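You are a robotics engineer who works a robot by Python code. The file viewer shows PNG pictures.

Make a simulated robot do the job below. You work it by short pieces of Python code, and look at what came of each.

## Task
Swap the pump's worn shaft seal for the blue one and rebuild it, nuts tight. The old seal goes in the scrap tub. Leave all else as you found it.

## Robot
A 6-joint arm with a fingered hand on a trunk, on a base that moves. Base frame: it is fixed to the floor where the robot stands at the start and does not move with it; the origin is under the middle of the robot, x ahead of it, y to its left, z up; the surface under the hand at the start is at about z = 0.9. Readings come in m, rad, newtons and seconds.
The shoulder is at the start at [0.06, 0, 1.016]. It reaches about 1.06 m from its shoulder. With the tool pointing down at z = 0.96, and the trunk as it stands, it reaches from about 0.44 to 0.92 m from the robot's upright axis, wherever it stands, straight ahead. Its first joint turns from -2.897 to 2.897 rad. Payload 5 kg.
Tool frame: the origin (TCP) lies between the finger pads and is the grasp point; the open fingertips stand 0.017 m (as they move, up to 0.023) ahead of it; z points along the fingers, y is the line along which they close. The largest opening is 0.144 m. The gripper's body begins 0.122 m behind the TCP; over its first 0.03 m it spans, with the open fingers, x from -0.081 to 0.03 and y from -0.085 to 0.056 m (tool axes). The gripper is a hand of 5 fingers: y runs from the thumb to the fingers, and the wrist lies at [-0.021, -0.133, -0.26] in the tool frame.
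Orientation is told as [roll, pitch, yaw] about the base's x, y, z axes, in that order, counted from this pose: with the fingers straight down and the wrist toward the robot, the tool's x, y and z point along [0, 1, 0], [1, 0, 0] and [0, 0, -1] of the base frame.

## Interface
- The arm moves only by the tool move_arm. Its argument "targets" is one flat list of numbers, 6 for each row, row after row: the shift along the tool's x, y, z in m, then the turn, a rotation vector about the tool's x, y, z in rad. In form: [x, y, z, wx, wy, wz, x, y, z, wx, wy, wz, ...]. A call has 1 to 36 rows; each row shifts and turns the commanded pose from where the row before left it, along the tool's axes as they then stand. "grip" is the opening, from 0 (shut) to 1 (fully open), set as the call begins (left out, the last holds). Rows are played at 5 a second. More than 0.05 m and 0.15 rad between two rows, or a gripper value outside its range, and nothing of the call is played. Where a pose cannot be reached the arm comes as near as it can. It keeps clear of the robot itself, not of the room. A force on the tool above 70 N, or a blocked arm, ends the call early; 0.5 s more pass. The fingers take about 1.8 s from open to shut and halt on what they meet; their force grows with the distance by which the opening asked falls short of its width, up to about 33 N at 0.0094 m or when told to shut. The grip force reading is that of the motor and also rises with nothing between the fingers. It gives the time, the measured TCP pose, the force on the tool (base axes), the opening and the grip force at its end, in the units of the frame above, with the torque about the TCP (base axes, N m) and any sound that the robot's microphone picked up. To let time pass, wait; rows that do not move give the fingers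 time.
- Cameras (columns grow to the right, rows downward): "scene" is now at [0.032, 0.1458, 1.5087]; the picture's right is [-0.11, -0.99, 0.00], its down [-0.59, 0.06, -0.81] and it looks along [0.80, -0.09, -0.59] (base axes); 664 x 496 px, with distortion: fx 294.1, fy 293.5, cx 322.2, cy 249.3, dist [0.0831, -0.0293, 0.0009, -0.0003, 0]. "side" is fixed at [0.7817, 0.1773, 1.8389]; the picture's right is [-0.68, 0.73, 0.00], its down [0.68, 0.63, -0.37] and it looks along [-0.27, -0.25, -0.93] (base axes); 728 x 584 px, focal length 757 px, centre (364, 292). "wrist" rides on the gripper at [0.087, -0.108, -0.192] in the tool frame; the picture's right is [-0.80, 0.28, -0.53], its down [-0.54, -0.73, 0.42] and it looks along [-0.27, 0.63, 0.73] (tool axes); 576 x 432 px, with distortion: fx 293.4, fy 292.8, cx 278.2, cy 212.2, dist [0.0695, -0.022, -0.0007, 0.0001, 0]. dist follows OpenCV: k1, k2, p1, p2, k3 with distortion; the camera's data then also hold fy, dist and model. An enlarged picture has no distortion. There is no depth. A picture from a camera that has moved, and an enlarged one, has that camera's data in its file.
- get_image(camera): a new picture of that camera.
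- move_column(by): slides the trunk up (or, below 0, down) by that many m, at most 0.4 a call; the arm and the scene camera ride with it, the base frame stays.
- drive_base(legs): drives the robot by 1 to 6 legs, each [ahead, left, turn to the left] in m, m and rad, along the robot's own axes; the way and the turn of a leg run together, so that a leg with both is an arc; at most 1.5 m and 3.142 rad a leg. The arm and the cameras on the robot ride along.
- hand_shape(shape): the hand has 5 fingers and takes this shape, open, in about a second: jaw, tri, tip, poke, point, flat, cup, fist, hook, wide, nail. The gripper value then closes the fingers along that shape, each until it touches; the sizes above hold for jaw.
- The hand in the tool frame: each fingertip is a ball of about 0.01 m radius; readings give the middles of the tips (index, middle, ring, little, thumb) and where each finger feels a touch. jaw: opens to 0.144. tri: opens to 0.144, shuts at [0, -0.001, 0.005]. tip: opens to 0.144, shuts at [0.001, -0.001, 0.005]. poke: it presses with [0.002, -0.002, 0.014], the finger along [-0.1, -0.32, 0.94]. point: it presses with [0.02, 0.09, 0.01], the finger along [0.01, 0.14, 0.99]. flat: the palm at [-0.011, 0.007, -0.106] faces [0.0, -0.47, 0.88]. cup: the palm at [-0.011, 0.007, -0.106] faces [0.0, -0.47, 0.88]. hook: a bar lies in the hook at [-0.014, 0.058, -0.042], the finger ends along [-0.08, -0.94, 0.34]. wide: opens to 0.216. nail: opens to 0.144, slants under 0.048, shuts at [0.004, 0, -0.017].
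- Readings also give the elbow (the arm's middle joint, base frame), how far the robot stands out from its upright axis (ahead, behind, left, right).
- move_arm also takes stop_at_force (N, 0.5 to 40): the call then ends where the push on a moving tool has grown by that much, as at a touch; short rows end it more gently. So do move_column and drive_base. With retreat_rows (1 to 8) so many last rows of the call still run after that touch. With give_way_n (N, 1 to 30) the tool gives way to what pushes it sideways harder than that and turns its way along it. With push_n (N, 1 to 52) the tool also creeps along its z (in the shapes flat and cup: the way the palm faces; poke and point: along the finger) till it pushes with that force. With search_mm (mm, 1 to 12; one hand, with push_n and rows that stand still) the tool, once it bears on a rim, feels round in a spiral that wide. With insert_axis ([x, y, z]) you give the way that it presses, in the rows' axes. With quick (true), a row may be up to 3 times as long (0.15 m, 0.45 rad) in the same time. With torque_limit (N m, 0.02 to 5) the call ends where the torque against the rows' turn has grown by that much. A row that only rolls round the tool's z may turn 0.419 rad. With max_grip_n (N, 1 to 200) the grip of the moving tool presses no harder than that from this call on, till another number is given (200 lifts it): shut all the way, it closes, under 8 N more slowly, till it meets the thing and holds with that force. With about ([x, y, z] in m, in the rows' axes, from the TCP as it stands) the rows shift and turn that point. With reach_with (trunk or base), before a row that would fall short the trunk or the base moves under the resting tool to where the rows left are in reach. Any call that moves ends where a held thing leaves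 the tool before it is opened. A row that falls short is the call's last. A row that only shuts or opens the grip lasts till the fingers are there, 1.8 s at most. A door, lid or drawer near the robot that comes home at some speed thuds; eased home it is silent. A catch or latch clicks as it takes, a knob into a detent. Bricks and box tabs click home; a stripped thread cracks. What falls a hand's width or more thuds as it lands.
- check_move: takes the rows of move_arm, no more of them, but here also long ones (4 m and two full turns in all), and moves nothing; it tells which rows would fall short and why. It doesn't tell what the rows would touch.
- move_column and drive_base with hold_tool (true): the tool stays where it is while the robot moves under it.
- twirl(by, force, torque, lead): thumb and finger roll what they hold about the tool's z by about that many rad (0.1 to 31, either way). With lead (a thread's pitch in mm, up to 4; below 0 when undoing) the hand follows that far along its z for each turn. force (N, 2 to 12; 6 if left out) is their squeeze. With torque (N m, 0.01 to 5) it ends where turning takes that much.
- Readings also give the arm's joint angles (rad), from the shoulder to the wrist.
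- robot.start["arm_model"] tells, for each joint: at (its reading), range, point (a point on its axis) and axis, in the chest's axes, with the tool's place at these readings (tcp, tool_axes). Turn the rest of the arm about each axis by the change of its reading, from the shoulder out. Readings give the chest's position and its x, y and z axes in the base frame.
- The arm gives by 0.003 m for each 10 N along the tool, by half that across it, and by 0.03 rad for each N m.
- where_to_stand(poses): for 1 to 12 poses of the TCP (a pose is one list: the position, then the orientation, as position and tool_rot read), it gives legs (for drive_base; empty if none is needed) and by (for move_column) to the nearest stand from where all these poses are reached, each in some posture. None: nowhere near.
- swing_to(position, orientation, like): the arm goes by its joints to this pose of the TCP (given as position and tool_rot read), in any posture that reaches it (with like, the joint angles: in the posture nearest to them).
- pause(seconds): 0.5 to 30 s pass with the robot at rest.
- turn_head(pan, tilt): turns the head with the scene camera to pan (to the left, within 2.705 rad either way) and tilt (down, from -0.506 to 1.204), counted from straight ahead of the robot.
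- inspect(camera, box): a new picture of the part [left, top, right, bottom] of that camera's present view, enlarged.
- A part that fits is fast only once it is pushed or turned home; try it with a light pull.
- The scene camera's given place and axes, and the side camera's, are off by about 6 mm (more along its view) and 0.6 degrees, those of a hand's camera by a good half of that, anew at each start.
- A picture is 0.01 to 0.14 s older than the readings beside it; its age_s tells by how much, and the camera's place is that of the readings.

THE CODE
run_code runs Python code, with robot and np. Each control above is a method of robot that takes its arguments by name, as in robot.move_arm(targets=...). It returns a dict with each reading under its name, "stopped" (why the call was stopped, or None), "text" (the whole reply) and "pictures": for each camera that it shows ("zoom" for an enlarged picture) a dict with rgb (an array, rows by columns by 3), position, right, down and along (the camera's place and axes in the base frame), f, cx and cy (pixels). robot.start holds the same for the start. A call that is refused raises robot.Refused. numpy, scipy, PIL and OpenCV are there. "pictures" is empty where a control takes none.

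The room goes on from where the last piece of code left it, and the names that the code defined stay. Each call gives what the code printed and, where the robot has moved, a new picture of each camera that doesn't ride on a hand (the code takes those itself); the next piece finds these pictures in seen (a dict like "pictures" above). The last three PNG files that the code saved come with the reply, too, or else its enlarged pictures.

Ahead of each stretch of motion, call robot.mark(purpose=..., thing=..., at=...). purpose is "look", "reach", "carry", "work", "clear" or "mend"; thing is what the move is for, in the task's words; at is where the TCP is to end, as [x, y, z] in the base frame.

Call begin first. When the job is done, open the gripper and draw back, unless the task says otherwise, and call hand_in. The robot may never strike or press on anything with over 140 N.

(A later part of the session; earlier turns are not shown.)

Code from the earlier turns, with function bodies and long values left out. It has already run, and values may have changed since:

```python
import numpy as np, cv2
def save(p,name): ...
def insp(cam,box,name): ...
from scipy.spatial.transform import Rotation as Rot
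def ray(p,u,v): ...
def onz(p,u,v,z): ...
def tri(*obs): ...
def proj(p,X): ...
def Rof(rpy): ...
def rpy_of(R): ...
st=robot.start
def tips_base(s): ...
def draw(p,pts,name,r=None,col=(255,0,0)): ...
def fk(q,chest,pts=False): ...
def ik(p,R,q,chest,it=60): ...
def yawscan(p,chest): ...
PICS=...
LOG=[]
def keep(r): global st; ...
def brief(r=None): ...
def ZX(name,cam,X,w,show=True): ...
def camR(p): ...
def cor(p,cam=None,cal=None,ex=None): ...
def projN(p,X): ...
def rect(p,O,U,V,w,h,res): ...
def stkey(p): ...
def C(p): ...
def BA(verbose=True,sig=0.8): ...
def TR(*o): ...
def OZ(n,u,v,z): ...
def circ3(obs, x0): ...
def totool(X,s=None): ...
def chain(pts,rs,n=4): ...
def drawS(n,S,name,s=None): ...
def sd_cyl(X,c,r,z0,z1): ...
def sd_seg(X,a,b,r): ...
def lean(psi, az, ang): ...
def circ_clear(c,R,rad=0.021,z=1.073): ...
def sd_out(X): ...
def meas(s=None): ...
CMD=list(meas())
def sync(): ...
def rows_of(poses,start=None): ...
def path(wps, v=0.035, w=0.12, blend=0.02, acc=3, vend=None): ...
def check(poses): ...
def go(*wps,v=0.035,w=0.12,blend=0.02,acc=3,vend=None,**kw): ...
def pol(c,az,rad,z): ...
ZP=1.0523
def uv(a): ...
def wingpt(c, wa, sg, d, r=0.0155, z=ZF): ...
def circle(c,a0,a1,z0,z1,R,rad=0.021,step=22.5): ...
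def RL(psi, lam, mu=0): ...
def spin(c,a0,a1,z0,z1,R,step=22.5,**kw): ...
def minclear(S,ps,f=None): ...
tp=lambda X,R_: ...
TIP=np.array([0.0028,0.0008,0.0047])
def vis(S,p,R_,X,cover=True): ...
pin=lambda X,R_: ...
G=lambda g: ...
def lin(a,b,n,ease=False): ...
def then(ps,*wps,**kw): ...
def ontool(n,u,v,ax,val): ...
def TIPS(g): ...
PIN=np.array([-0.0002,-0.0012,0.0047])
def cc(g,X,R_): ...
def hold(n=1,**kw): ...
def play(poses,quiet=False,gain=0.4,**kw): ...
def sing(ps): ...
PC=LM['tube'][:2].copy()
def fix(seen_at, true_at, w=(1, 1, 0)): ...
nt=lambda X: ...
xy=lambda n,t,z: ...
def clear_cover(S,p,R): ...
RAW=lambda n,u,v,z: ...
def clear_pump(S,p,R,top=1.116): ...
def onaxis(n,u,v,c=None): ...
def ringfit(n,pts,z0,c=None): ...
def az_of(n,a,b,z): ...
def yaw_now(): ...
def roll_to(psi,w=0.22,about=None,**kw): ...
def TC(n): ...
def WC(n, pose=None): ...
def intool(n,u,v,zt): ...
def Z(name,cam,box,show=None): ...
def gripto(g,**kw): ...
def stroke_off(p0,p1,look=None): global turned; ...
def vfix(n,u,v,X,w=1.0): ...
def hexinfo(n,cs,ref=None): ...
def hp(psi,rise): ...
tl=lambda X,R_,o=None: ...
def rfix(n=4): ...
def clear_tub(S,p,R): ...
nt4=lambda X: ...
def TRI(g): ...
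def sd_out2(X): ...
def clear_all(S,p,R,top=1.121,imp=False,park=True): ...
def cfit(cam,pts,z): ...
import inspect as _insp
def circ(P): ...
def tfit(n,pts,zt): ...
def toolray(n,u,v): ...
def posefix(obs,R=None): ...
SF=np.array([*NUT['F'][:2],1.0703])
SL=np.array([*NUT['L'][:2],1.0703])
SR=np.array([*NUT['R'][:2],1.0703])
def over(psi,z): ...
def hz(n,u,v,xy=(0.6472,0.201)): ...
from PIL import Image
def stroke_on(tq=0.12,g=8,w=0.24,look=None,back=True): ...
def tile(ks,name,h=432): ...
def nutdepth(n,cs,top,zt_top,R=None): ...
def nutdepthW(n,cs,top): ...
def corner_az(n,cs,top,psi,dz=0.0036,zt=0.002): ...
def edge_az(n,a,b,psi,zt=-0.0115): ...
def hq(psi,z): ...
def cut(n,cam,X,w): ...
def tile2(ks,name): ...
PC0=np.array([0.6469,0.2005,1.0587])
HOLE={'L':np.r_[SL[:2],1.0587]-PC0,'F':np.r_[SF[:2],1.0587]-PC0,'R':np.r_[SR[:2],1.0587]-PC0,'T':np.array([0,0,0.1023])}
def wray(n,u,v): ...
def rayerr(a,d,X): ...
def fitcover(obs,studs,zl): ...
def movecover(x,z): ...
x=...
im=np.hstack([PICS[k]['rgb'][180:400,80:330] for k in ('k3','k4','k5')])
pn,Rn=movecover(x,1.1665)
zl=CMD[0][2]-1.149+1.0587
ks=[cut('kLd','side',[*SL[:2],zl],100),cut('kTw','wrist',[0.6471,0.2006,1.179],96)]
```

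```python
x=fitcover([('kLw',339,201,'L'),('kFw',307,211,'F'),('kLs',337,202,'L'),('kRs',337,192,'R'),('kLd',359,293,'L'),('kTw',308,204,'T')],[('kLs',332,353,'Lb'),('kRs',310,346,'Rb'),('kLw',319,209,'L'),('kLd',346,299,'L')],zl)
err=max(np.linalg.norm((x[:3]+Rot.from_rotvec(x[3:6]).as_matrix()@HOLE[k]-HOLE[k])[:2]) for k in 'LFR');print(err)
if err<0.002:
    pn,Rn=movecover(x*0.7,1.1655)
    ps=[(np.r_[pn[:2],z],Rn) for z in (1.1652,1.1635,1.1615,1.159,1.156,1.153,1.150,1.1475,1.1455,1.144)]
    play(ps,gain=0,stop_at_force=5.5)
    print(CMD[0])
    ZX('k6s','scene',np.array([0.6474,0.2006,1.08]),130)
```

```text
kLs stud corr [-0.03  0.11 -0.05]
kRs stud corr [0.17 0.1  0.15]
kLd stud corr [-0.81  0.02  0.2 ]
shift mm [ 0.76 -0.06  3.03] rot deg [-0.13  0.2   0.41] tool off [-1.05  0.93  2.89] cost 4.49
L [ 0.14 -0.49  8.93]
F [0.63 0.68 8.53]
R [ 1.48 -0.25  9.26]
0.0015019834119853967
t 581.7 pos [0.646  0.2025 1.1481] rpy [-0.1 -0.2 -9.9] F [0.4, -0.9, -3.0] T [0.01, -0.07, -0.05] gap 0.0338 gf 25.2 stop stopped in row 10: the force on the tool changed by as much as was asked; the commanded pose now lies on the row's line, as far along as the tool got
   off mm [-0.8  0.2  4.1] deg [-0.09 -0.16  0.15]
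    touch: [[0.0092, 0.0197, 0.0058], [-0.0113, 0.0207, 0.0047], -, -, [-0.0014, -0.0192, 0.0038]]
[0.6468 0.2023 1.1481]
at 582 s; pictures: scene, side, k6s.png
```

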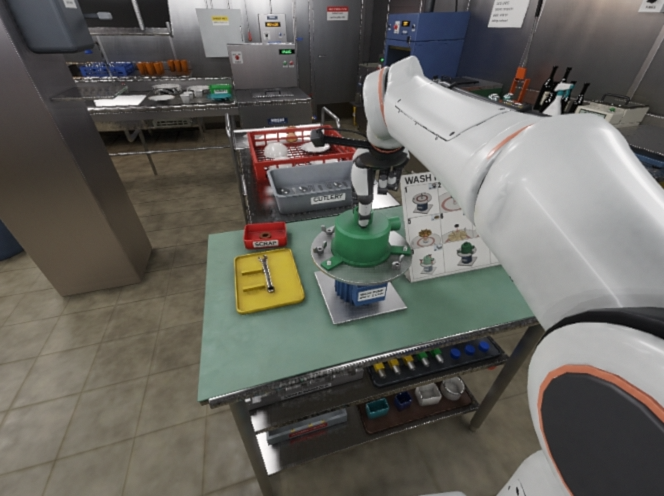

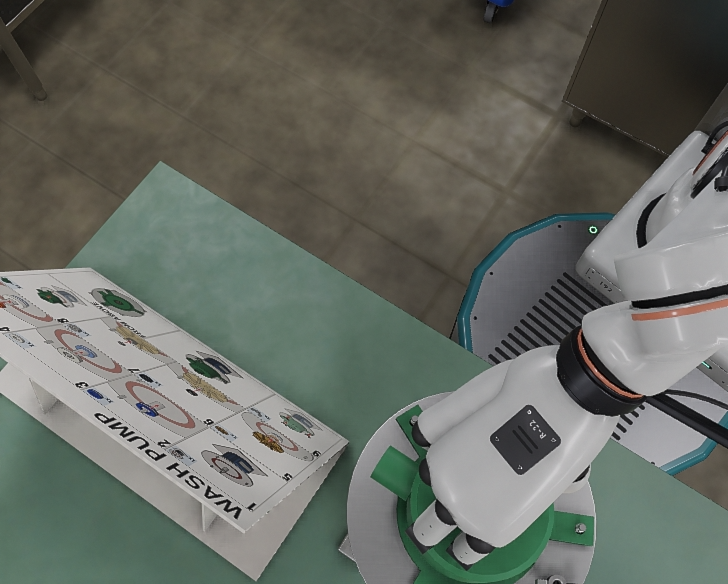

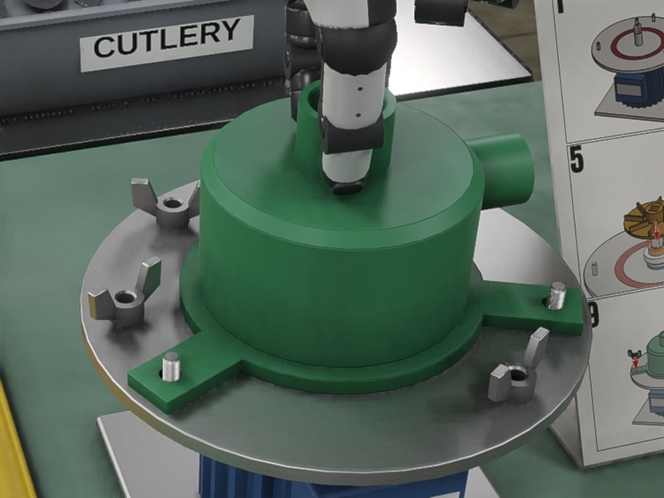

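```python
p=CMD[0].copy();Rn=CMD[1].copy()
robot.mark(purpose='clear',thing='cover',at=[p[0],p[1],1.2])
play([(p+[0,0,-0.0014],Rn)],gain=0,quiet=True)
play([(p+[0,0,-0.0008],Rn),(p+[0,0,0.001],Rn)],gain=0,grip=G(0.066),quiet=True)
play(path([(p+[0,0,0.05],Rn),(np.array([0.675,0.225,1.215]),RL(-18,6))],v=0.03,blend=0.02),gain=0)
print(PIN,TIP)
for l in LOG:
    if l.get('shape')=='tip' and l['time']<140:
        print(l['time'],l['position'],np.round(np.degrees(l['tool_rot']),1),l['finger_gap'],l['grasp_force'],l['ft_force'],l['ft_torque'],l.get('touch') and [t for t in l['touch'] if t],(l['stopped'] or '')[:40])
ZX('k7','wrist',np.array([0.72,0.25,1.06]),130)
ZX('k6s','scene',np.array([0.6474,0.2006,1.08]),130)
```

```text
t 585.7 pos [0.6754 0.2249 1.2145] rpy [ -6.    0.1 -17.9] F [0.7, 0.3, -0.6] T [-0.02, -0.02, 0.0] gap 0.0656 gf 0.0 stop None
   off mm [ 0.4 -0.1 -0.5] deg [0.06 0.04 0.12]
[-0.0002 -0.0012  0.0047] [0.0028 0.0008 0.0047]
6.1 [0.5157, 0.0003, 1.169] [0.1 0.1 0. ] 0.1403 0.0 [-0.3, 0.1, 0.8] [-0.03, 0.0, -0.02] None 
95.5 [0.764, 0.2265, 1.1513] [-20.1   0.5 -30.3] 0.1351 0.2 [0.1, 0.1, 0.4] [0.01, -0.03, -0.01] None 
101.8 [0.7499, 0.2187, 1.1057] [-20.1   0.5 -30.3] 0.0338 0.0 [-0.3, 0.5, -0.1] [-0.02, -0.01, 0.02] None 
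103.1 [0.7529, 0.2184, 1.0773] [-21.9   0.3 -31.3] 0.0296 0.1 [0.0, 0.2, 0.6] [0.0, -0.04, 0.04] None 
104.6 [0.753, 0.2184, 1.0774] [-21.9   0.3 -31.3] 0.0132 8.1 [0.9, -0.3, 0.3] [0.04, -0.02, -0.01] [[0.0018, 0.0091, 0.006], [-0.0007, -0.0079, 0.0055]] 
105.8 [0.7531, 0.2199, 1.0947] [-21.8   0.3 -31.3] 0.0132 7.8 [0.4, 0.4, 0.3] [0.02, 0.0, 0.01] [[0.0023, 0.0092, 0.005], [-0.002, -0.0085, 0.0052]] 
107.6 [0.7245, 0.2711, 1.0735] [-22.1   0.7 -31.2] 0.0152 8.1 [0.0, -0.3, 0.0] [-0.03, 0.0, -0.01] [[0.0015, 0.0097, 0.0049], [-0.0005, -0.0073, 0.0043]] 
109.2 [0.7246, 0.2714, 1.0687] [-22.1   0.7 -31.2] 0.0156 8.3 [0.2, -0.2, 0.8] [-0.03, 0.0, 0.03] [[0.0023, 0.0096, 0.0061], [-0.0001, -0.0092, 0.0051]] stopped in row 5: the force on the tool 
110.7 [0.7247, 0.2717, 1.0682] [-22.1   0.6 -31.2] 0.0322 0.0 [-0.8, 0.1, 2.0] [-0.06, -0.05, -0.03] [[0.0048, 0.0303, 0.0176]] 
114.6 [0.5834, 0.2901, 1.0752] [-24.5  -0.2  42.9] 0.0322 0.0 [0.3, -0.3, 0.2] [0.0, -0.03, 0.0] None 
115.9 [0.5871, 0.2904, 1.0762] [-24.5  -0.2  42.9] 0.0155 8.2 [1.0, -0.6, 1.0] [0.01, 0.01, 0.01] [[0.0013, 0.0078, 0.0055], [0.0002, -0.0101, 0.0031]] 
116.6 [0.5873, 0.2903, 1.076] [-24.5  -0.2  42.9] 0.0137 8.1 [-0.8, 0.5, 0.8] [0.02, -0.02, 0.01] [[0.0019, 0.0077, 0.0046], [-0.0002, -0.0106, 0.004]] 
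117.9 [0.5879, 0.2894, 1.0919] [-24.5  -0.2  42.9] 0.0137 8.3 [0.1, -0.2, -0.2] [0.0, -0.01, 0.02] [[0.0008, 0.0074, 0.0049], [-0.0006, -0.0101, 0.0035]] 
119.6 [0.6445, 0.3069, 1.0735] [-24.5  -0.1  29.9] 0.0139 8.0 [0.6, 0.4, -0.1] [-0.02, 0.01, 0.05] [[0.0022, 0.008, 0.0047], [-0.0009, -0.0105, 0.0039]] 
120.9 [0.6456, 0.3077, 1.0673] [-24.5  -0.2  29.9] 0.0139 7.6 [0.0, -0.1, 0.3] [-0.02, 0.0, 0.02] [[0.0017, 0.0075, 0.0051], [-0.0011, -0.0094, 0.004]] stopped in row 4: the force on the tool 
122.4 [0.6457, 0.3077, 1.0674] [-24.5  -0.2  29.9] 0.0288 0.1 [0.1, -0.6, -0.3] [0.01, 0.03, 0.01] None 
123.7 [0.6158, 0.2868, 1.1461] [-17.5  -0.8  20. ] 0.0312 0.0 [-0.1, 0.3, -0.1] [0.0, 0.03, -0.04] None 
126.7 [0.6181, 0.0965, 1.1115] [ 26.4  -0.1 -43.4] 0.0526 0.1 [0.5, -0.3, -0.4] [-0.06, -0.03, 0.03] None 
128.0 [0.6194, 0.095, 1.0885] [ 26.3  -0.1 -44.3] 0.0526 0.1 [-0.5, -0.8, 0.4] [-0.03, -0.02, 0.0] None 
129.5 [0.6192, 0.0951, 1.0883] [ 26.2  -0.2 -44.3] 0.0379 7.9 [0.1, 1.0, 0.9] [-0.01, 0.0, -0.01] [[0.0008, 0.0207, 0.0055], [0.0003, -0.0237, 0.0039]] 
130.6 [0.6192, 0.0966, 1.1007] [ 26.2  -0.1 -44.3] 0.0376 8.4 [-0.5, 0.3, -0.9] [-0.04, 0.01, 0.02] [[0.0002, 0.02, 0.005], [0.001, -0.0241, 0.0043]] 
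132.3 [0.566, 0.1302, 1.0783] [ 24.3  -0.2 -48.2] 0.0376 7.9 [0.4, -0.8, -0.5] [0.0, -0.03, 0.04] [[0.0, 0.0197, 0.0056], [0.0002, -0.0236, 0.0043]] 
133.8 [0.5669, 0.1311, 1.0744] [ 24.3  -0.2 -48.2] 0.0375 7.8 [0.2, -0.9, -0.6] [0.0, 0.0, 0.0] [[0.0003, 0.02, 0.0046], [0.0004, -0.0222, 0.0047]] stopped in row 4: the force on the tool 
135.3 [0.5669, 0.1311, 1.0743] [ 24.3  -0.2 -48.2] 0.0512 0.0 [0.2, 0.9, 0.4] [0.03, -0.01, -0.01] None 
137.8 [0.6463, 0.1983, 1.1947] [ -0.2   0.  -15. ] 0.0512 0.1 [0.9, 0.0, -0.7] [-0.02, -0.01, 0.0] None
at 586 s; pictures: scene, side, k7.png, k6s.png
```

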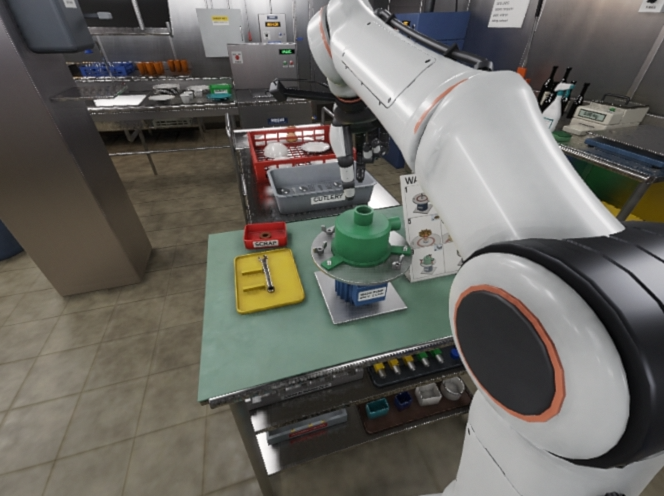

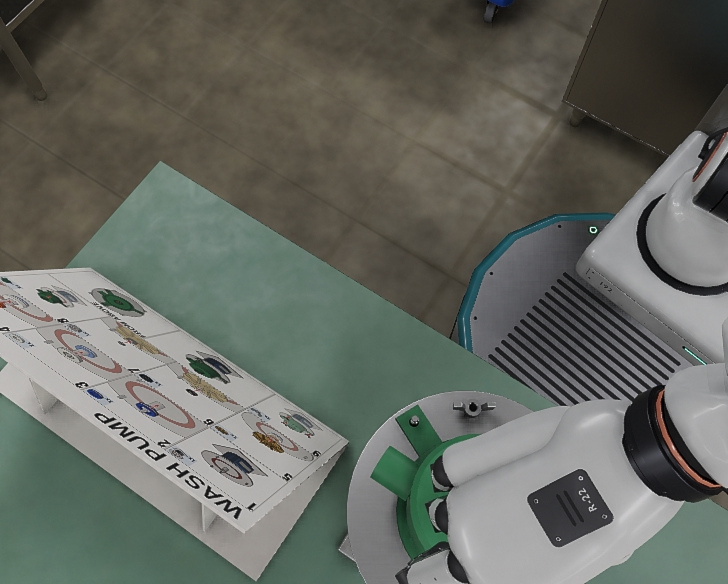

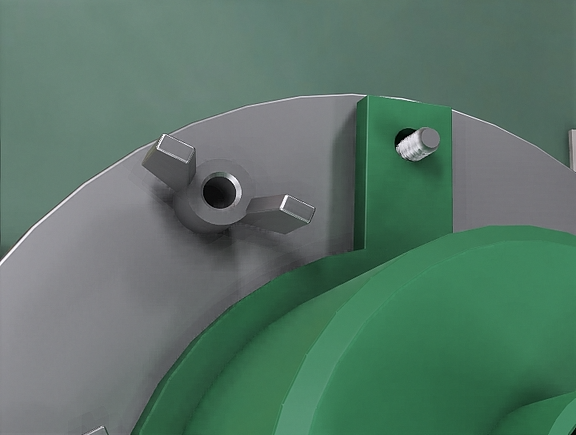

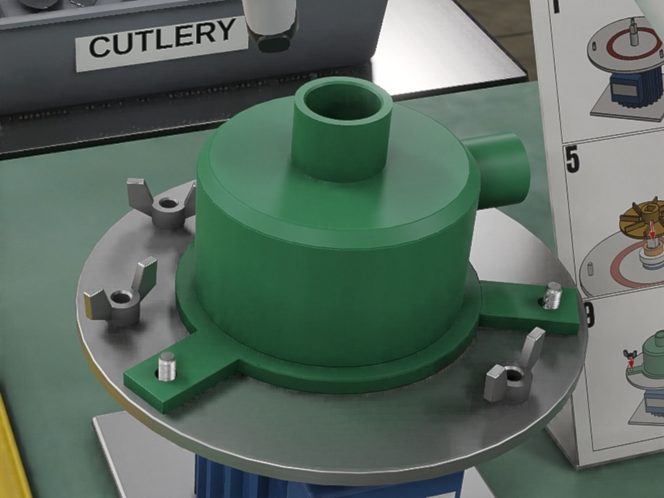

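```python
print('stud F',OZ('k7',429,138,1.0703),SF)
print('nut F hole',OZ('k7',222,190,1.0633),'wings',OZ('k7',176,149,1.076),OZ('k7',298,209,1.076))
a=OZ('k7',176,149,1.076)-OZ('k7',298,209,1.076);print(np.degrees(np.arctan2(a[1],a[0])))
def cc1(S,X,R): 
    return float(np.min(clear_cover(S,pin(X,R),R)))*1e3
for k,Xs,g0,g1,z in (('F',SF,0.016,0.030,1.076),('L',SL,0.016,0.030,1.076),('R',SR,0.038,0.052,1.082),('R',SR,0.016,0.030,1.076)):
    for lam in (22,28,-22,-28):
        row=[]
        for psi in range(-90,121,15):
            R=RL(psi,lam);X=np.r_[Xs[:2],z]
            row.append('%d:%.0f/%.0f'%(psi,cc1(TIPS(g0),X,R),cc1(TIPS(g1),X,R)))
        print(k,g0,lam,' '.join(r for r in row if float(r.split(':')[1].split('/')[0])>-1))
```

```text
stud F [0.7504 0.2171 1.0703] [0.7507 0.218  1.0703]
nut F hole [0.7217 0.2695 1.0633] wings [0.7245 0.2866 1.076 ] [0.7176 0.2527 1.076 ]
78.40403765217755
Traceback (most recent call last):
  File "code204", line 12, in <module>
    row.append('%d:%.0f/%.0f'%(psi,cc1(TIPS(g0),X,R),cc1(TIPS(g1),X,R)))
                                   ~~~^^^^^^^^^^^^^^
  File "code204", line 6, in cc1
    return float(np.min(clear_cover(S,pin(X,R),R)))*1e3
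                        ~~~~~~~~~~~^^^^^^^^^^^^^^
  File "code60", line 4, in clear_cover
    X=p+S[:,:3]@R.T
      ~^~~~~~~~~~~~
ValueError: setting an array element with a sequence. The requested array has an inhomogeneous shape after 2 dimensions. The detected shape was (2, 3) + inhomogeneous part.
at 586 s; pictures: none, as the robot has not moved
```

```python
def cc1(S,X,R): 
    return float(np.min(clear_cover(S,*pin(X,R))))*1e3
for k,Xs,g0,g1,z in (('F',SF,0.016,0.030,1.076),('L',SL,0.016,0.030,1.076),('R',SR,0.038,0.052,1.082),('R',SR,0.016,0.030,1.076)):
    for lam in (22,28,-22,-28):
        row=[]
        for psi in range(-90,121,15):
            R=RL(psi,lam);X=np.r_[Xs[:2],z]
            row.append('%d:%.0f/%.0f'%(psi,cc1(TIPS(g0),X,R),cc1(TIPS(g1),X,R)))
        print(k,g0,lam,' '.join(r for r in row if float(r.split(':')[1].split('/')[0])>-1))
print('park F')
for lam in (15,22,28):
    print(lam,[ (psi,round(cc1(TIPS(0.03),np.array([0.722,0.27,1.0645]),RL(psi,lam)))) for psi in (-40,-31,-22,-12,0)])
```

```text
F 0.016 22 -90:7/7 -75:7/7 -60:7/7 -45:7/7 -30:7/7 90:4/5 105:3/3
F 0.016 28 -90:7/7 -75:7/7 -60:7/7 -45:7/7 -30:7/7 -15:1/-1
F 0.016 -22 45:6/4 60:7/7 75:7/7 90:7/7 105:7/7 120:7/7
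F 0.016 -28 45:7/6 60:7/7 75:7/7 90:7/7 105:7/7 120:7/7
L 0.016 22 0:5/5 15:7/7 30:7/7 45:7/7 60:7/7 75:7/7 90:6/4
L 0.016 28 -15:3/3 0:7/7 15:7/7 30:7/7 45:7/7 60:7/7 75:7/7 90:7/6
L 0.016 -22 -90:4/3
L 0.016 -28 -90:7/5
R 0.038 22 120:3/3
R 0.038 28 120:8/8
R 0.038 -22 -60:11/9 -45:13/13 -30:12/13 -15:2/2
R 0.038 -28 -75:1/-1 -60:12/9 -45:13/13 -30:13/13 -15:4/3
R 0.016 22 120:2/2
R 0.016 28 120:7/7
R 0.016 -22 -75:3/0 -60:7/7 -45:7/7 -30:7/7 -15:5/3
R 0.016 -28 -75:5/2 -60:7/7 -45:7/7 -30:7/7 -15:6/5
park F
15 [(-40, -5), (-31, -5), (-22, -5), (-12, -5), (0, -5)]
22 [(-40, -5), (-31, -5), (-22, -5), (-12, -5), (0, -5)]
28 [(-40, -5), (-31, -5), (-22, -5), (-12, -5), (0, -5)]
at 586 s; pictures: none, as the robot has not moved
```

```python
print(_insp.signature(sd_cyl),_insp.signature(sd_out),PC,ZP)
def clear2(S,p,R):
    X=p+S[:,:3]@R.T
    rr=np.linalg.norm(X[:,:2]-PC0[:2],axis=1)
    def cyl(r,top):
        a=rr-r;b=X[:,2]-top
        return np.where((a>0)&(b>0),np.hypot(a,b),np.maximum(a,b))
    # cover body, inlet, flange, plate, outlet
    u=np.array([np.cos(np.radians(-72.5)),np.sin(np.radians(-72.5)),0]);d=X-np.r_[PC0[:2],1.1];t=np.clip(d@u,0,0.103)
    out=np.linalg.norm(d-np.outer(t,u),axis=1)-0.019
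    return np.min(np.minimum.reduce([cyl(0.066,1.13),cyl(0.022,1.162),cyl(0.075,1.0587),cyl(0.125,1.052),out])-S[:,3])
NF=np.array([0.7219,0.2701]);RpF=RL(-11.6,22)
ps=path([pin(np.array([0.722,0.27,1.16]),RpF),pin(np.r_[NF,1.098],RpF)],v=0.03,blend=0.02)
print(len(ps),minclear(TIPS(0.1),ps[:3],clear2),minclear(TIPS(0.03),ps,clear2),minclear(TIPS(0.03),ps));check(ps)
for psi in (-30,-60,-90): check([pin(np.r_[SF[:2],1.076],RL(psi,22))])
```

```text
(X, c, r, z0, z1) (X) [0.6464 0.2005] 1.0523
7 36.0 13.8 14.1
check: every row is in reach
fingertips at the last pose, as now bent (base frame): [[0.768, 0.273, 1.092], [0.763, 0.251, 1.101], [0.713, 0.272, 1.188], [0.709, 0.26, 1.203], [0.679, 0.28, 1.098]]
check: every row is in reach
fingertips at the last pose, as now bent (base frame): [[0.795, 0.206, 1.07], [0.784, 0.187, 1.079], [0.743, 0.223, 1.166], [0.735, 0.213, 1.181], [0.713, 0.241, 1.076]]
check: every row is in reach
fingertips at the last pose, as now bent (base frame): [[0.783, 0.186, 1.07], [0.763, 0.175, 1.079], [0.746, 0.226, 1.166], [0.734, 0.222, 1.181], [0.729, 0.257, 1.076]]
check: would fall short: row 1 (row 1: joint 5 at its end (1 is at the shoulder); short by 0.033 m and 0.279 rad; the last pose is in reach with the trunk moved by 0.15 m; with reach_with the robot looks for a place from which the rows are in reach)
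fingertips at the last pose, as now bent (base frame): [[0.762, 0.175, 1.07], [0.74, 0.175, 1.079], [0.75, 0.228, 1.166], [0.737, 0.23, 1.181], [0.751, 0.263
at 586 s; pictures: scene, side
```

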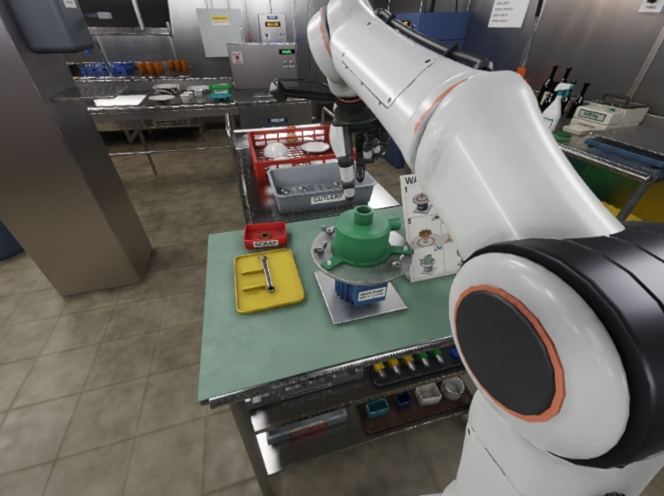

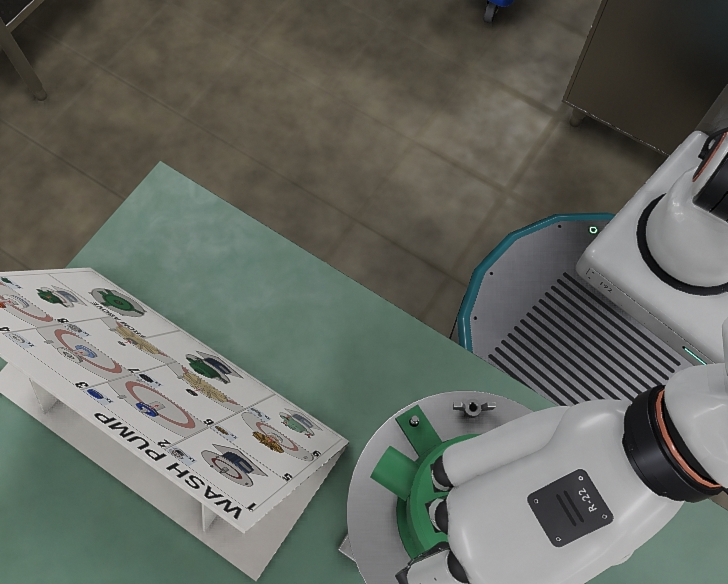

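```python
robot.mark(purpose='reach',thing='front wing nut',at=list(pin(np.r_[NF,1.064],RpF)[0]))
keep(robot.hand_shape(shape='tip'))
play(ps,gain=0,grip=G(0.030),max_grip_n=8)
ZX('w1','wrist',np.array([0.735,0.245,1.068]),130)
check([pin(np.r_[SF[:2],1.076],RL(-68,22))])
```

```text
t 589.3 pos [0.7239 0.2733 1.1013] rpy [-22.2   0.  -11.5] F [-0.4, 0.3, 0.2] T [0.0, 0.01, 0.04] gap 0.0319 gf 0.1 stop None
   off mm [ 0.4  1.5 -1. ] deg [-0.17  0.03  0.14]
check: every row is in reach
fingertips at the last pose, as now bent (base frame): [[0.761, 0.197, 1.075], [0.764, 0.229, 1.146], [0.747, 0.227, 1.166], [0.735, 0.224, 1.18], [0.742, 0.242, 1.076]]
at 589 s; pictures: scene, side, w1.png
```

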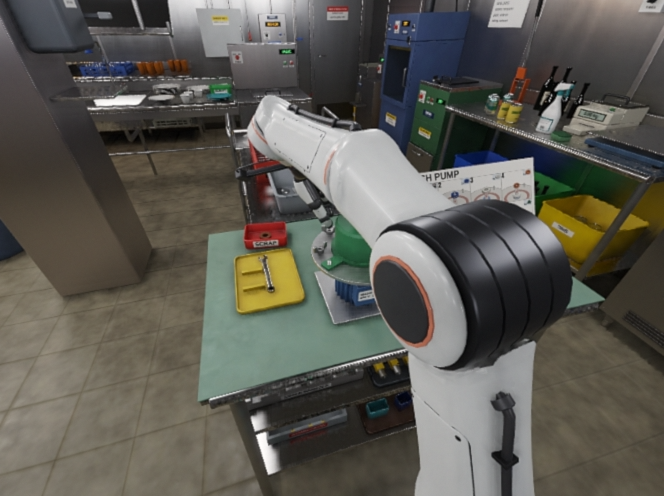

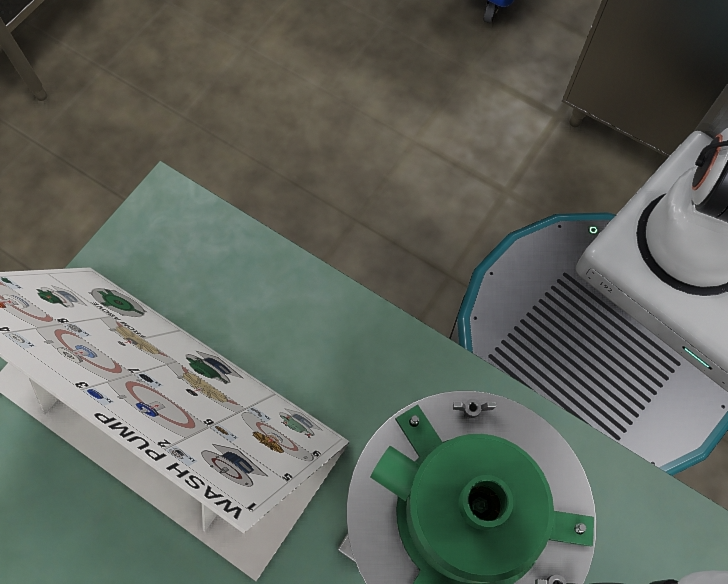

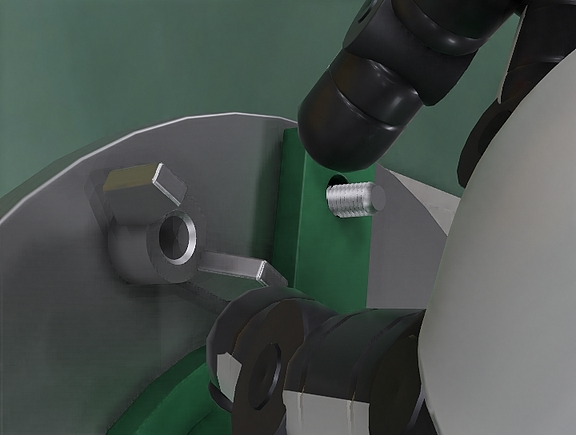

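```python
def wz(n,u,v,z):
    p,R=PICS[n]['cmd'];a,d=toolray(n,u,v);a=p+R@a;d=R@d;return a+d*(z-a[2])/d[2]
def wdir(n,u,v):
    p,R=PICS[n]['cmd'];a,d=toolray(n,u,v);d=R@d;return d[:2]/-d[2]
print('nut',wz('w1',178,238,1.0633),wdir('w1',178,238),'stud',wz('w1',377,198,1.0703),wdir('w1',377,198))
a,b=wz('w1',169,184,1.076),wz('w1',272,281,1.076);print(a,b,(a+b)/2,np.degrees(np.arctan2(*(a-b)[1::-1])))
print(posefix([('w1',178,238,np.r_[NF,1.0633]),('w1',377,198,SF)]),CMD[0],meas()[0])
```

```text
nut [0.7227 0.269  1.0633] [ 0.3982 -0.945 ] stud [0.7517 0.2157 1.0703] [ 0.5703 -1.269 ]
[0.7262 0.2867 1.076 ] [0.719  0.2525 1.076 ] [0.7226 0.2696 1.076 ] 77.97725617110639
(array([0.7241, 0.27  , 1.0992]), array([ 0.15,  0.08, -0.02, -0.15, -0.08,  0.02])) [0.7235 0.2718 1.1023] [0.7239 0.2733 1.1013]
at 589 s; pictures: none, as the robot has not moved
```

```python
NF=np.array([0.7224,0.2698])
play(path([pin(np.r_[NF,1.08],RpF),pin(np.r_[NF,1.0648],RpF)],v=0.014),gain=0,stop_at_force=3)
gripto(0,max_grip_n=8)
brief();print(st['touch'])
ZX('w2','wrist',np.r_[NF,1.066],80)
```

```text
t 591.1 pos [0.723  0.2732 1.0683] rpy [-22.2   0.  -11.5] F [1.0, 0.4, 0.8] T [0.0, 0.0, 0.02] gap 0.0264 gf 0.0 stop None
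   off mm [-1.   1.7 -0.8] deg [-0.17  0.03  0.14]
t 592.6 pos [0.7231 0.2733 1.0688] rpy [-22.2   0.  -11.5] F [-0.4, -0.7, 1.6] T [0.0, 0.0, -0.03] gap 0.0091 gf 7.5 stop None
[[0.0032, 0.0077, 0.0076], None, None, None, [0.0019, -0.0102, 0.0079]]
at 593 s; pictures: scene, side, w2.png
```

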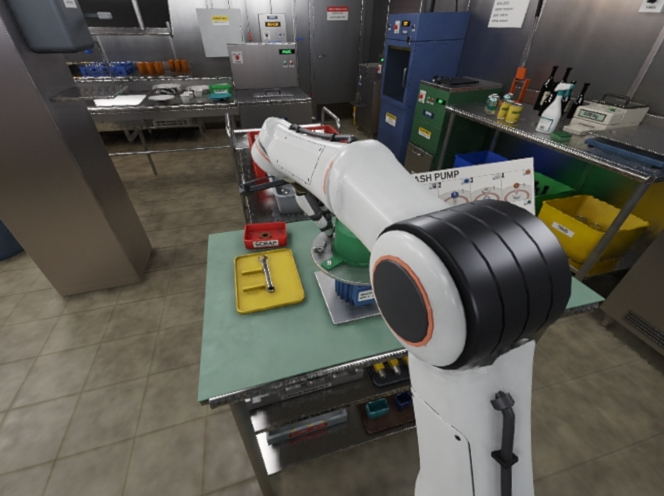

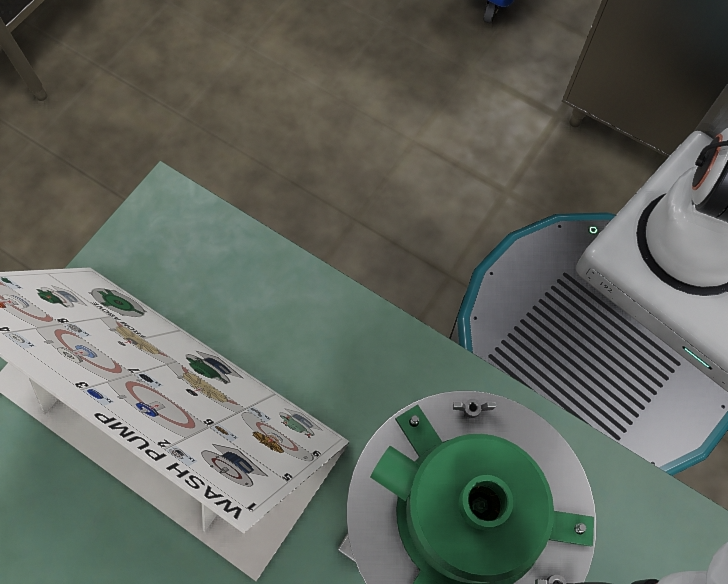

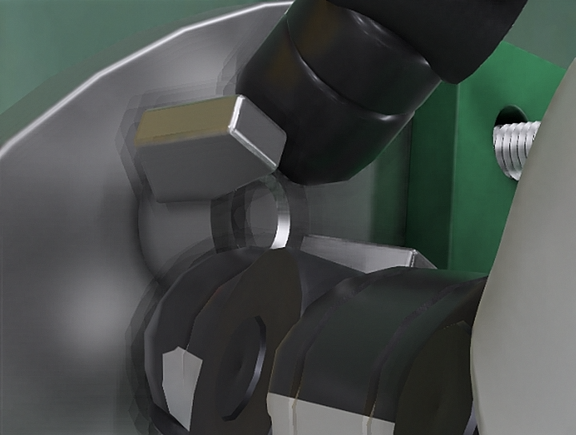

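```python
def c2(S,X,R): return float(clear2(S,*pin(X,R)))*1e3
def reach(poses):
    r=robot.check_move(targets=rows_long(poses));return r['text']
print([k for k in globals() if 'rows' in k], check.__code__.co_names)
for name,Xp,wa,Xs in (('F',NF,78,SF),('L',np.array([0.6426,0.3036]),120,SL)):
    for psi in (wa,wa-180):
        print(name,'park psi',psi,[(lam,round(c2(TIPS(0.05),np.r_[Xp,1.070],RL(psi,lam))),round(c2(TIPS(0.038),np.r_[Xp,1.070],RL(psi,lam)))) for lam in (-34,-28,-22,-15,15,22,28,34)])
    for lam in (-28,-22,22,28):
        row=[(psi,round(cc1(TIPS(0.038),np.r_[Xs[:2],1.082],RL(psi,lam))),round(cc1(TIPS(0.05),np.r_[Xs[:2],1.082],RL(psi,lam)))) for psi in range(-135,151,15)]
        print(name,'stud lam',lam,[r for r in row if r[2]>1])
```

```text
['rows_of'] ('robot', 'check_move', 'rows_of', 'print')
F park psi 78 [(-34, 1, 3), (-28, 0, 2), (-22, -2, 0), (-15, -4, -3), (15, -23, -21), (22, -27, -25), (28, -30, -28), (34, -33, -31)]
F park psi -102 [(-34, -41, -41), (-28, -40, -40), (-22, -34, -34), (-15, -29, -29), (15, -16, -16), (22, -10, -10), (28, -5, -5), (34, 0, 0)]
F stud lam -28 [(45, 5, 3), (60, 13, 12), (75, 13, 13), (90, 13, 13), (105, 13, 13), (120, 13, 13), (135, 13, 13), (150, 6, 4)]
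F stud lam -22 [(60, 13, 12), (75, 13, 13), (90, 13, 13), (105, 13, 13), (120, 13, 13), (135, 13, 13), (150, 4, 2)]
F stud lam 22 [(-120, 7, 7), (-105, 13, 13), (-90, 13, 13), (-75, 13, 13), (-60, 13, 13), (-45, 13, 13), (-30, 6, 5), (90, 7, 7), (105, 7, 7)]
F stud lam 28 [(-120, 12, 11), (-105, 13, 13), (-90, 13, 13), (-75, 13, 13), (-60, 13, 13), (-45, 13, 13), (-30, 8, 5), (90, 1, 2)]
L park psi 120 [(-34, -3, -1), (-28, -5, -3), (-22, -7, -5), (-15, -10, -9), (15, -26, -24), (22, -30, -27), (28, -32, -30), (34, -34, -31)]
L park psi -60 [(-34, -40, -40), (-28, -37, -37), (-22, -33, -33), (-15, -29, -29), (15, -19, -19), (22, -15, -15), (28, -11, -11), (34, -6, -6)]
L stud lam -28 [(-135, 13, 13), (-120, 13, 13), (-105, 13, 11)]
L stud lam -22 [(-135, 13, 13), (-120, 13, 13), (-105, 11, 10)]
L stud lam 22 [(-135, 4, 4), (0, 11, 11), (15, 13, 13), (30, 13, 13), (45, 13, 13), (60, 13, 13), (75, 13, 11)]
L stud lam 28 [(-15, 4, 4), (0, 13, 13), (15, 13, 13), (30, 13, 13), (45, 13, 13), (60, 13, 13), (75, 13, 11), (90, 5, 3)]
at 593 s; pictures: none, as the robot has not moved
```

```python
def u2(a): return np.array([np.cos(np.radians(a)),np.sin(np.radians(a)),0])
XW=np.r_[NF,1.0695]+0.0158*u2(78.2)
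robot.mark(purpose='mend',thing='front wing nut',at=list(pin(XW,RpF)[0]))
play([pin(np.r_[NF,1.0655],RpF)]*2,gain=0,grip=G(0.021),quiet=True)
play([pin(np.r_[NF,1.068]+0.008*u2(78.2),RpF),pin(XW,RpF)],gain=0)
ZX('w3','wrist',np.r_[NF,1.066]+0.005*u2(78),90)
```

```text
t 595.1 pos [0.7264 0.2882 1.0725] rpy [-22.3   0.  -11.5] F [0.1, -0.6, 0.1] T [0.03, -0.01, -0.02] gap 0.0212 gf 0.1 stop None
   off mm [-0.8  1.3 -1.3] deg [-0.28  0.06  0.14]
at 595 s; pictures: scene, side, w3.png
```

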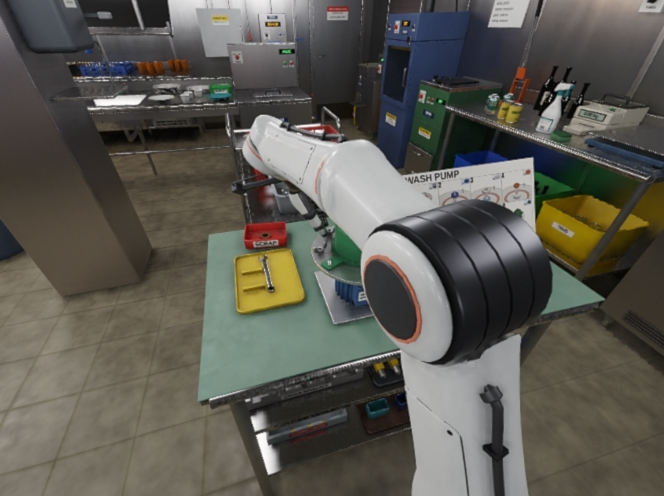

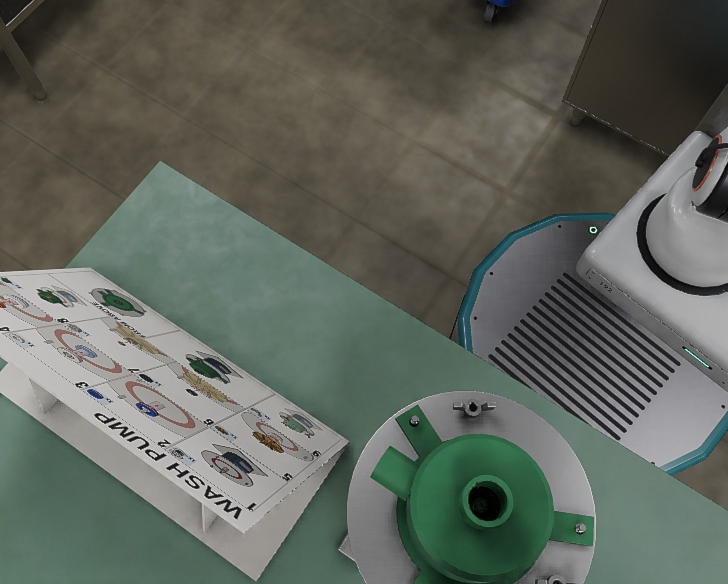

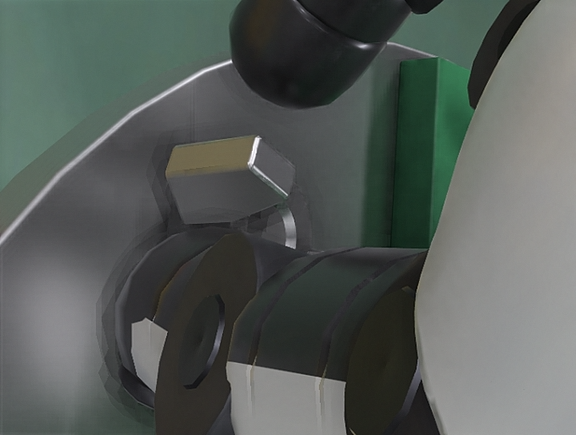

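```python
for z in (1.076,1.0775):
    w=wz('w3',271,167,z);d=w-XW;print(z,w,'along',round(d@u2(78.2)*1e3,1),'across',round(d@u2(-11.8)*1e3,1))
print([np.round(wz('w3',u,v,1.0765),4) for u,v in [(258,136),(295,169),(288,199),(248,165)]])
w=wz('w3',271,167,1.0768);ac=(w-XW)@u2(-11.8)
XW=XW+ac*u2(-11.8)+[0,0,0.0005]
robot.mark(purpose='reach',thing='front wing nut',at=list(pin(XW,RpF)[0]))
play([pin(XW,RpF)]*2,gain=0,grip=0,max_grip_n=7,quiet=True)
if st['grasp_force']<5: hold(2)
brief();print(st['touch'])
ZX('w4','wrist',np.r_[NF,1.066]+0.005*u2(78),90)
```

```text
1.076 [0.7252 0.2895 1.076 ] along 4.1 across -1.3
1.0775 [0.7244 0.2913 1.0775] along 5.7 across -2.4
[array([0.7276, 0.2937, 1.0765]), array([0.7264, 0.2854, 1.0765]), array([0.7223, 0.2857, 1.0765]), array([0.7235, 0.2945, 1.0765])]
t 596.9 pos [0.7246 0.2883 1.0739] rpy [-22.2   0.  -11.5] F [-0.4, 0.5, 0.4] T [0.0, 0.01, 0.01] gap 0.0044 gf 7.4 stop None
   off mm [-0.7  1.  -0.4] deg [-0.17  0.03  0.14]
    mean force: [-0.11, 0.02, 0.48] | touch: [[0.0008, 0.0038, 0.0054], -, -, -, [0.0004, -0.0006, 0.0042]]
t 596.9 pos [0.7246 0.2883 1.0739] rpy [-22.2   0.  -11.5] F [-0.4, 0.5, 0.4] T [0.0, 0.01, 0.01] gap 0.0044 gf 7.4 stop None
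[[0.0008, 0.0038, 0.0054], None, None, None, [0.0004, -0.0006, 0.0042]]
at 597 s; pictures: scene, side, w4.png
```

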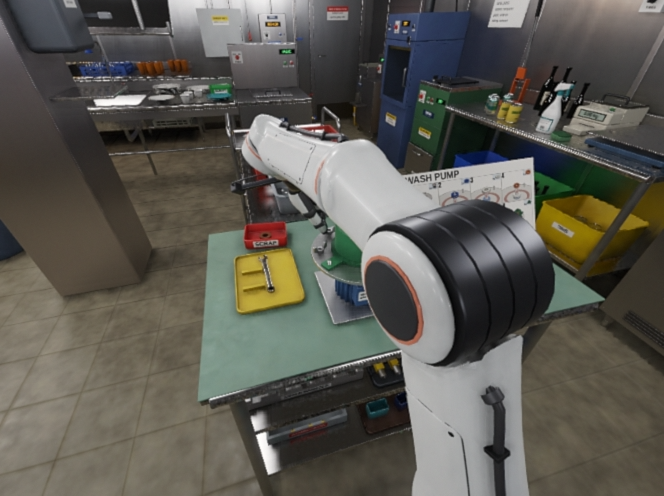

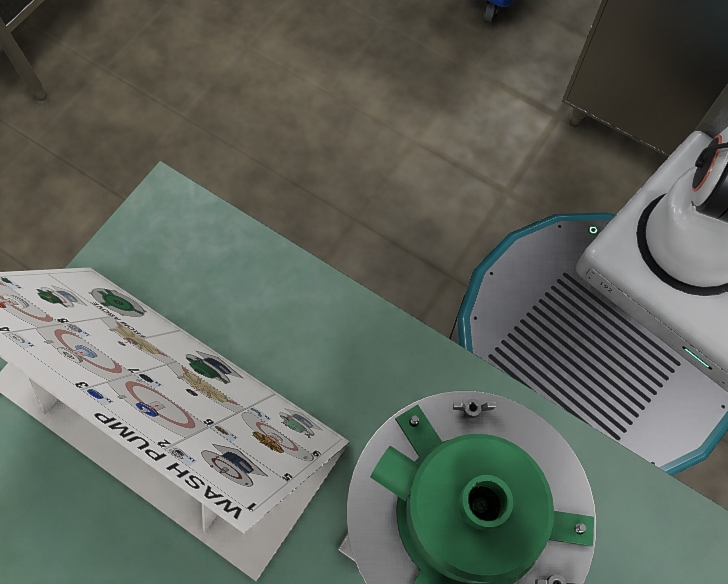

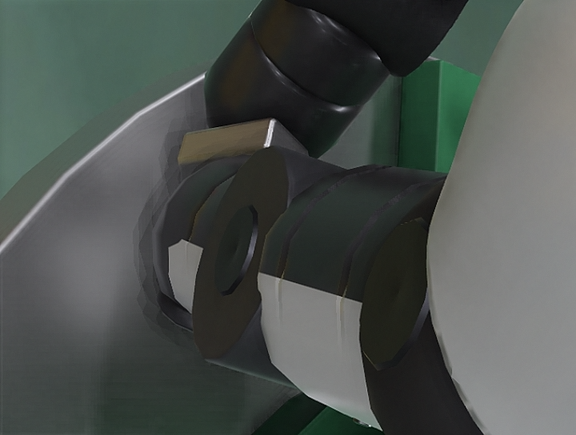

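```python
ZX('w4s','scene',np.r_[NF,1.066],50)
ZX('w5','wrist',XW,60)
print(st['fingertips'])
```

```text
[[0.0019, 0.0109, 0.0048], [-0.0124, -0.0047, -0.0746], [-0.0355, -0.0101, -0.0864], [-0.0508, -0.0097, -0.095], [0.0002, -0.0103, 0.0035]]
at 597 s; pictures: w4s.png, w5.png
```

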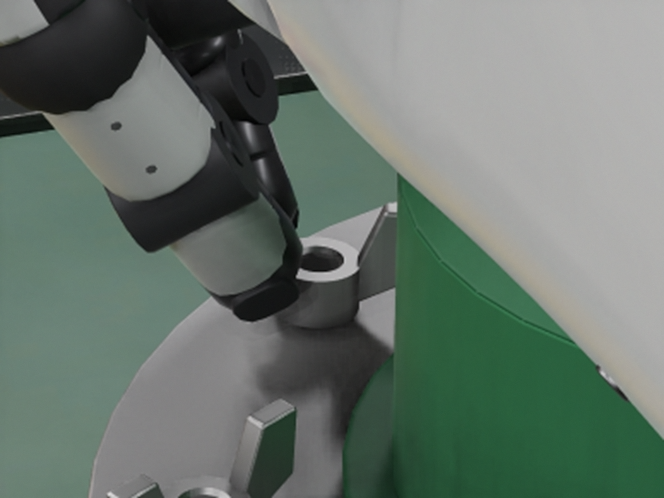

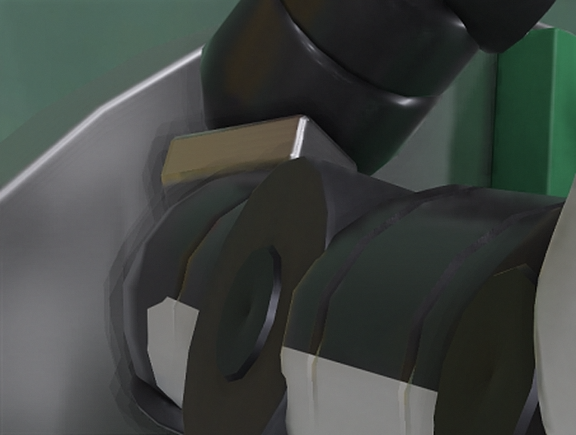

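```python
hub=OZ('w4s',320,259,1.0633);print('hub true',hub,'inner wing top',OZ('w4s',393,208,1.076))
for z in (1.0745,1.076,1.0775):
    A=wz('w5',303,115,z);B=wz('w5',291,157,z);Cc=wz('w5',356,166,z)
    az=np.degrees(np.arctan2(*(A-Cc)[1::-1]));m=(A+B)/2
    h=m-0.0213*u2(az)
    print(z,'edge',m,'az',round(az,1),'thick',round(np.linalg.norm(A-B)*1e3,1),'len',round(np.linalg.norm(A-Cc)*1e3,1),'hub',h,'edge in tool',CMD[1].T@(m-CMD[0]))
print(CMD[0],meas()[0])
# wing size from the earlier picture
print([np.round(wz('w1',u,v,1.076),4) for u,v in [(160,164),(152,181),(186,188),(178,205),(264,260),(256,278)]])
```

```text
hub true [0.7225 0.2722 1.0633] inner wing top [0.7203 0.2577 1.076 ]
1.0745 edge [0.7291 0.2896 1.0745] az 80.3 thick 4.0 len 8.4 hub [0.7255 0.2686 1.0745] edge in tool [ 0.0027  0.0032 -0.0013]
1.076 edge [0.7283 0.2914 1.076 ] az 80.3 thick 4.0 len 8.3 hub [0.7247 0.2704 1.076 ] edge in tool [ 0.0036  0.0021 -0.0033]
1.0775 edge [0.7275 0.2931 1.0775] az 80.3 thick 4.0 len 8.2 hub [0.7239 0.2721 1.0775] edge in tool [ 0.0044  0.001  -0.0053]
[0.7253 0.2873 1.0743] [0.7246 0.2883 1.0739]
[array([0.7288, 0.2902, 1.076 ]), array([0.7251, 0.2911, 1.076 ]), array([0.7272, 0.2821, 1.076 ]), array([0.7234, 0.2831, 1.076 ]), array([0.7221, 0.2562, 1.076 ]), array([0.7179, 0.2574, 1.076 ])]
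at 597 s; pictures: none, as the robot has not moved
```

```python
HUBT=CMD[1].T@(np.array([0.7243,0.2712,1.0640-0.0113])-CMD[0])   # bottom of hub in tool
def nutpose(xy,zb,psi,lam):
    R=RL(psi,lam);return (np.r_[xy[:2],zb]-R@HUBT,R)
SFc=np.array([0.7515,0.2172])
print(HUBT)
wps=[nutpose([0.7243,0.2712],1.085,-11.6,22),nutpose(SFc,1.094,-22,22)]
ps=path(wps,v=0.02,blend=0.012)
fin=[nutpose(SFc,1.064,psi,22) for psi in (-22,-30,-40,-50,-60,-66)]
print(len(ps),minclear(TIPS(0.004),ps,clear2),[round(float(np.min(clear_cover(TIPS(0.02),*q)))*1e3) for q in fin]);check(ps+fin)
```

```text
[-0.0067  0.0023  0.026 ]
7 10.3 [12, 12, 12, 12, 12, 12]
check: would fall short: row 13 (row 13: the arm is stretched; short by 0.002 m and 0.052 rad; the last pose is in reach with the trunk moved by 0.05 m; with reach_with the robot looks for a place from which the rows are in reach)
fingertips at the last pose, as now bent (base frame): [[0.77, 0.217, 1.08], [0.779, 0.238, 1.159], [0.761, 0.236, 1.178], [0.75, 0.231, 1.193], [0.76, 0.235, 1.082]]
at 597 s; pictures: scene, side
```

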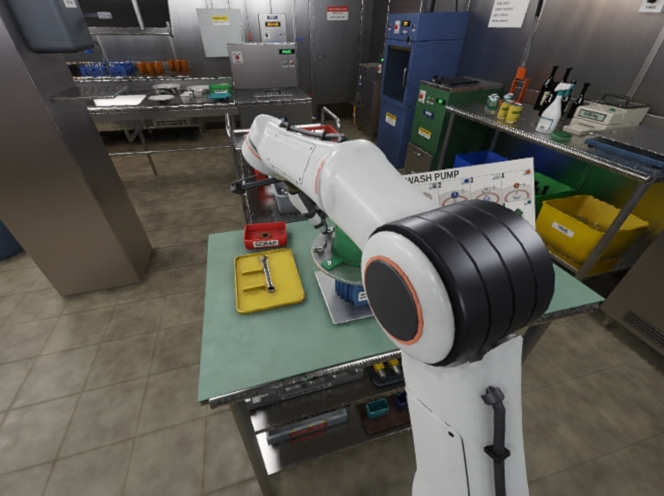

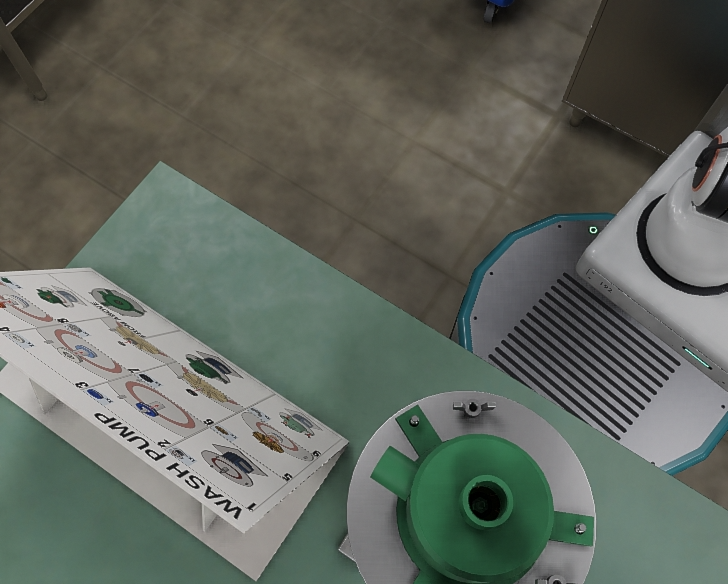

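```python
print([ (psi,round(float(np.min(clear_cover(TIPS(0.004),*nutpose(SFc,1.064,psi,22))))*1e3)) for psi in (-6,-10,-14,-18)])
P0F=-15
wps=[nutpose([0.7243,0.2712],1.085,-11.6,22),nutpose(SFc,1.094,P0F,22)]
ps=path(wps,v=0.02,blend=0.012)
c=minclear(TIPS(0.004),ps,clear2);print(c)
if c>4:
    robot.mark(purpose='carry',thing='front wing nut',at=list(nutpose(SFc,1.064,P0F,22)[0]))
    play(ps,gain=0)
    ZX('w6','wrist',np.r_[SF[:2],1.09],120)
    ZX('w6s','scene',np.r_[SF[:2],1.10],60)
```

```text
[(-6, 2), (-10, 5), (-14, 9), (-18, 12)]
9.5
t 598.7 pos [0.7542 0.2337 1.1148] rpy [-21.9  -0.2 -14.7] F [0.6, 0.6, -0.5] T [0.02, 0.0, 0.02] gap 0.0036 gf 7.1 stop None
   off mm [ 0.7  0.5 -0.8] deg [ 0.01 -0.18  0.33]
    touch: [[0.0012, 0.0037, 0.0055], -, -, -, [0.0, -0.0011, 0.0038]]
at 599 s; pictures: scene, side, w6.png, w6s.png
```

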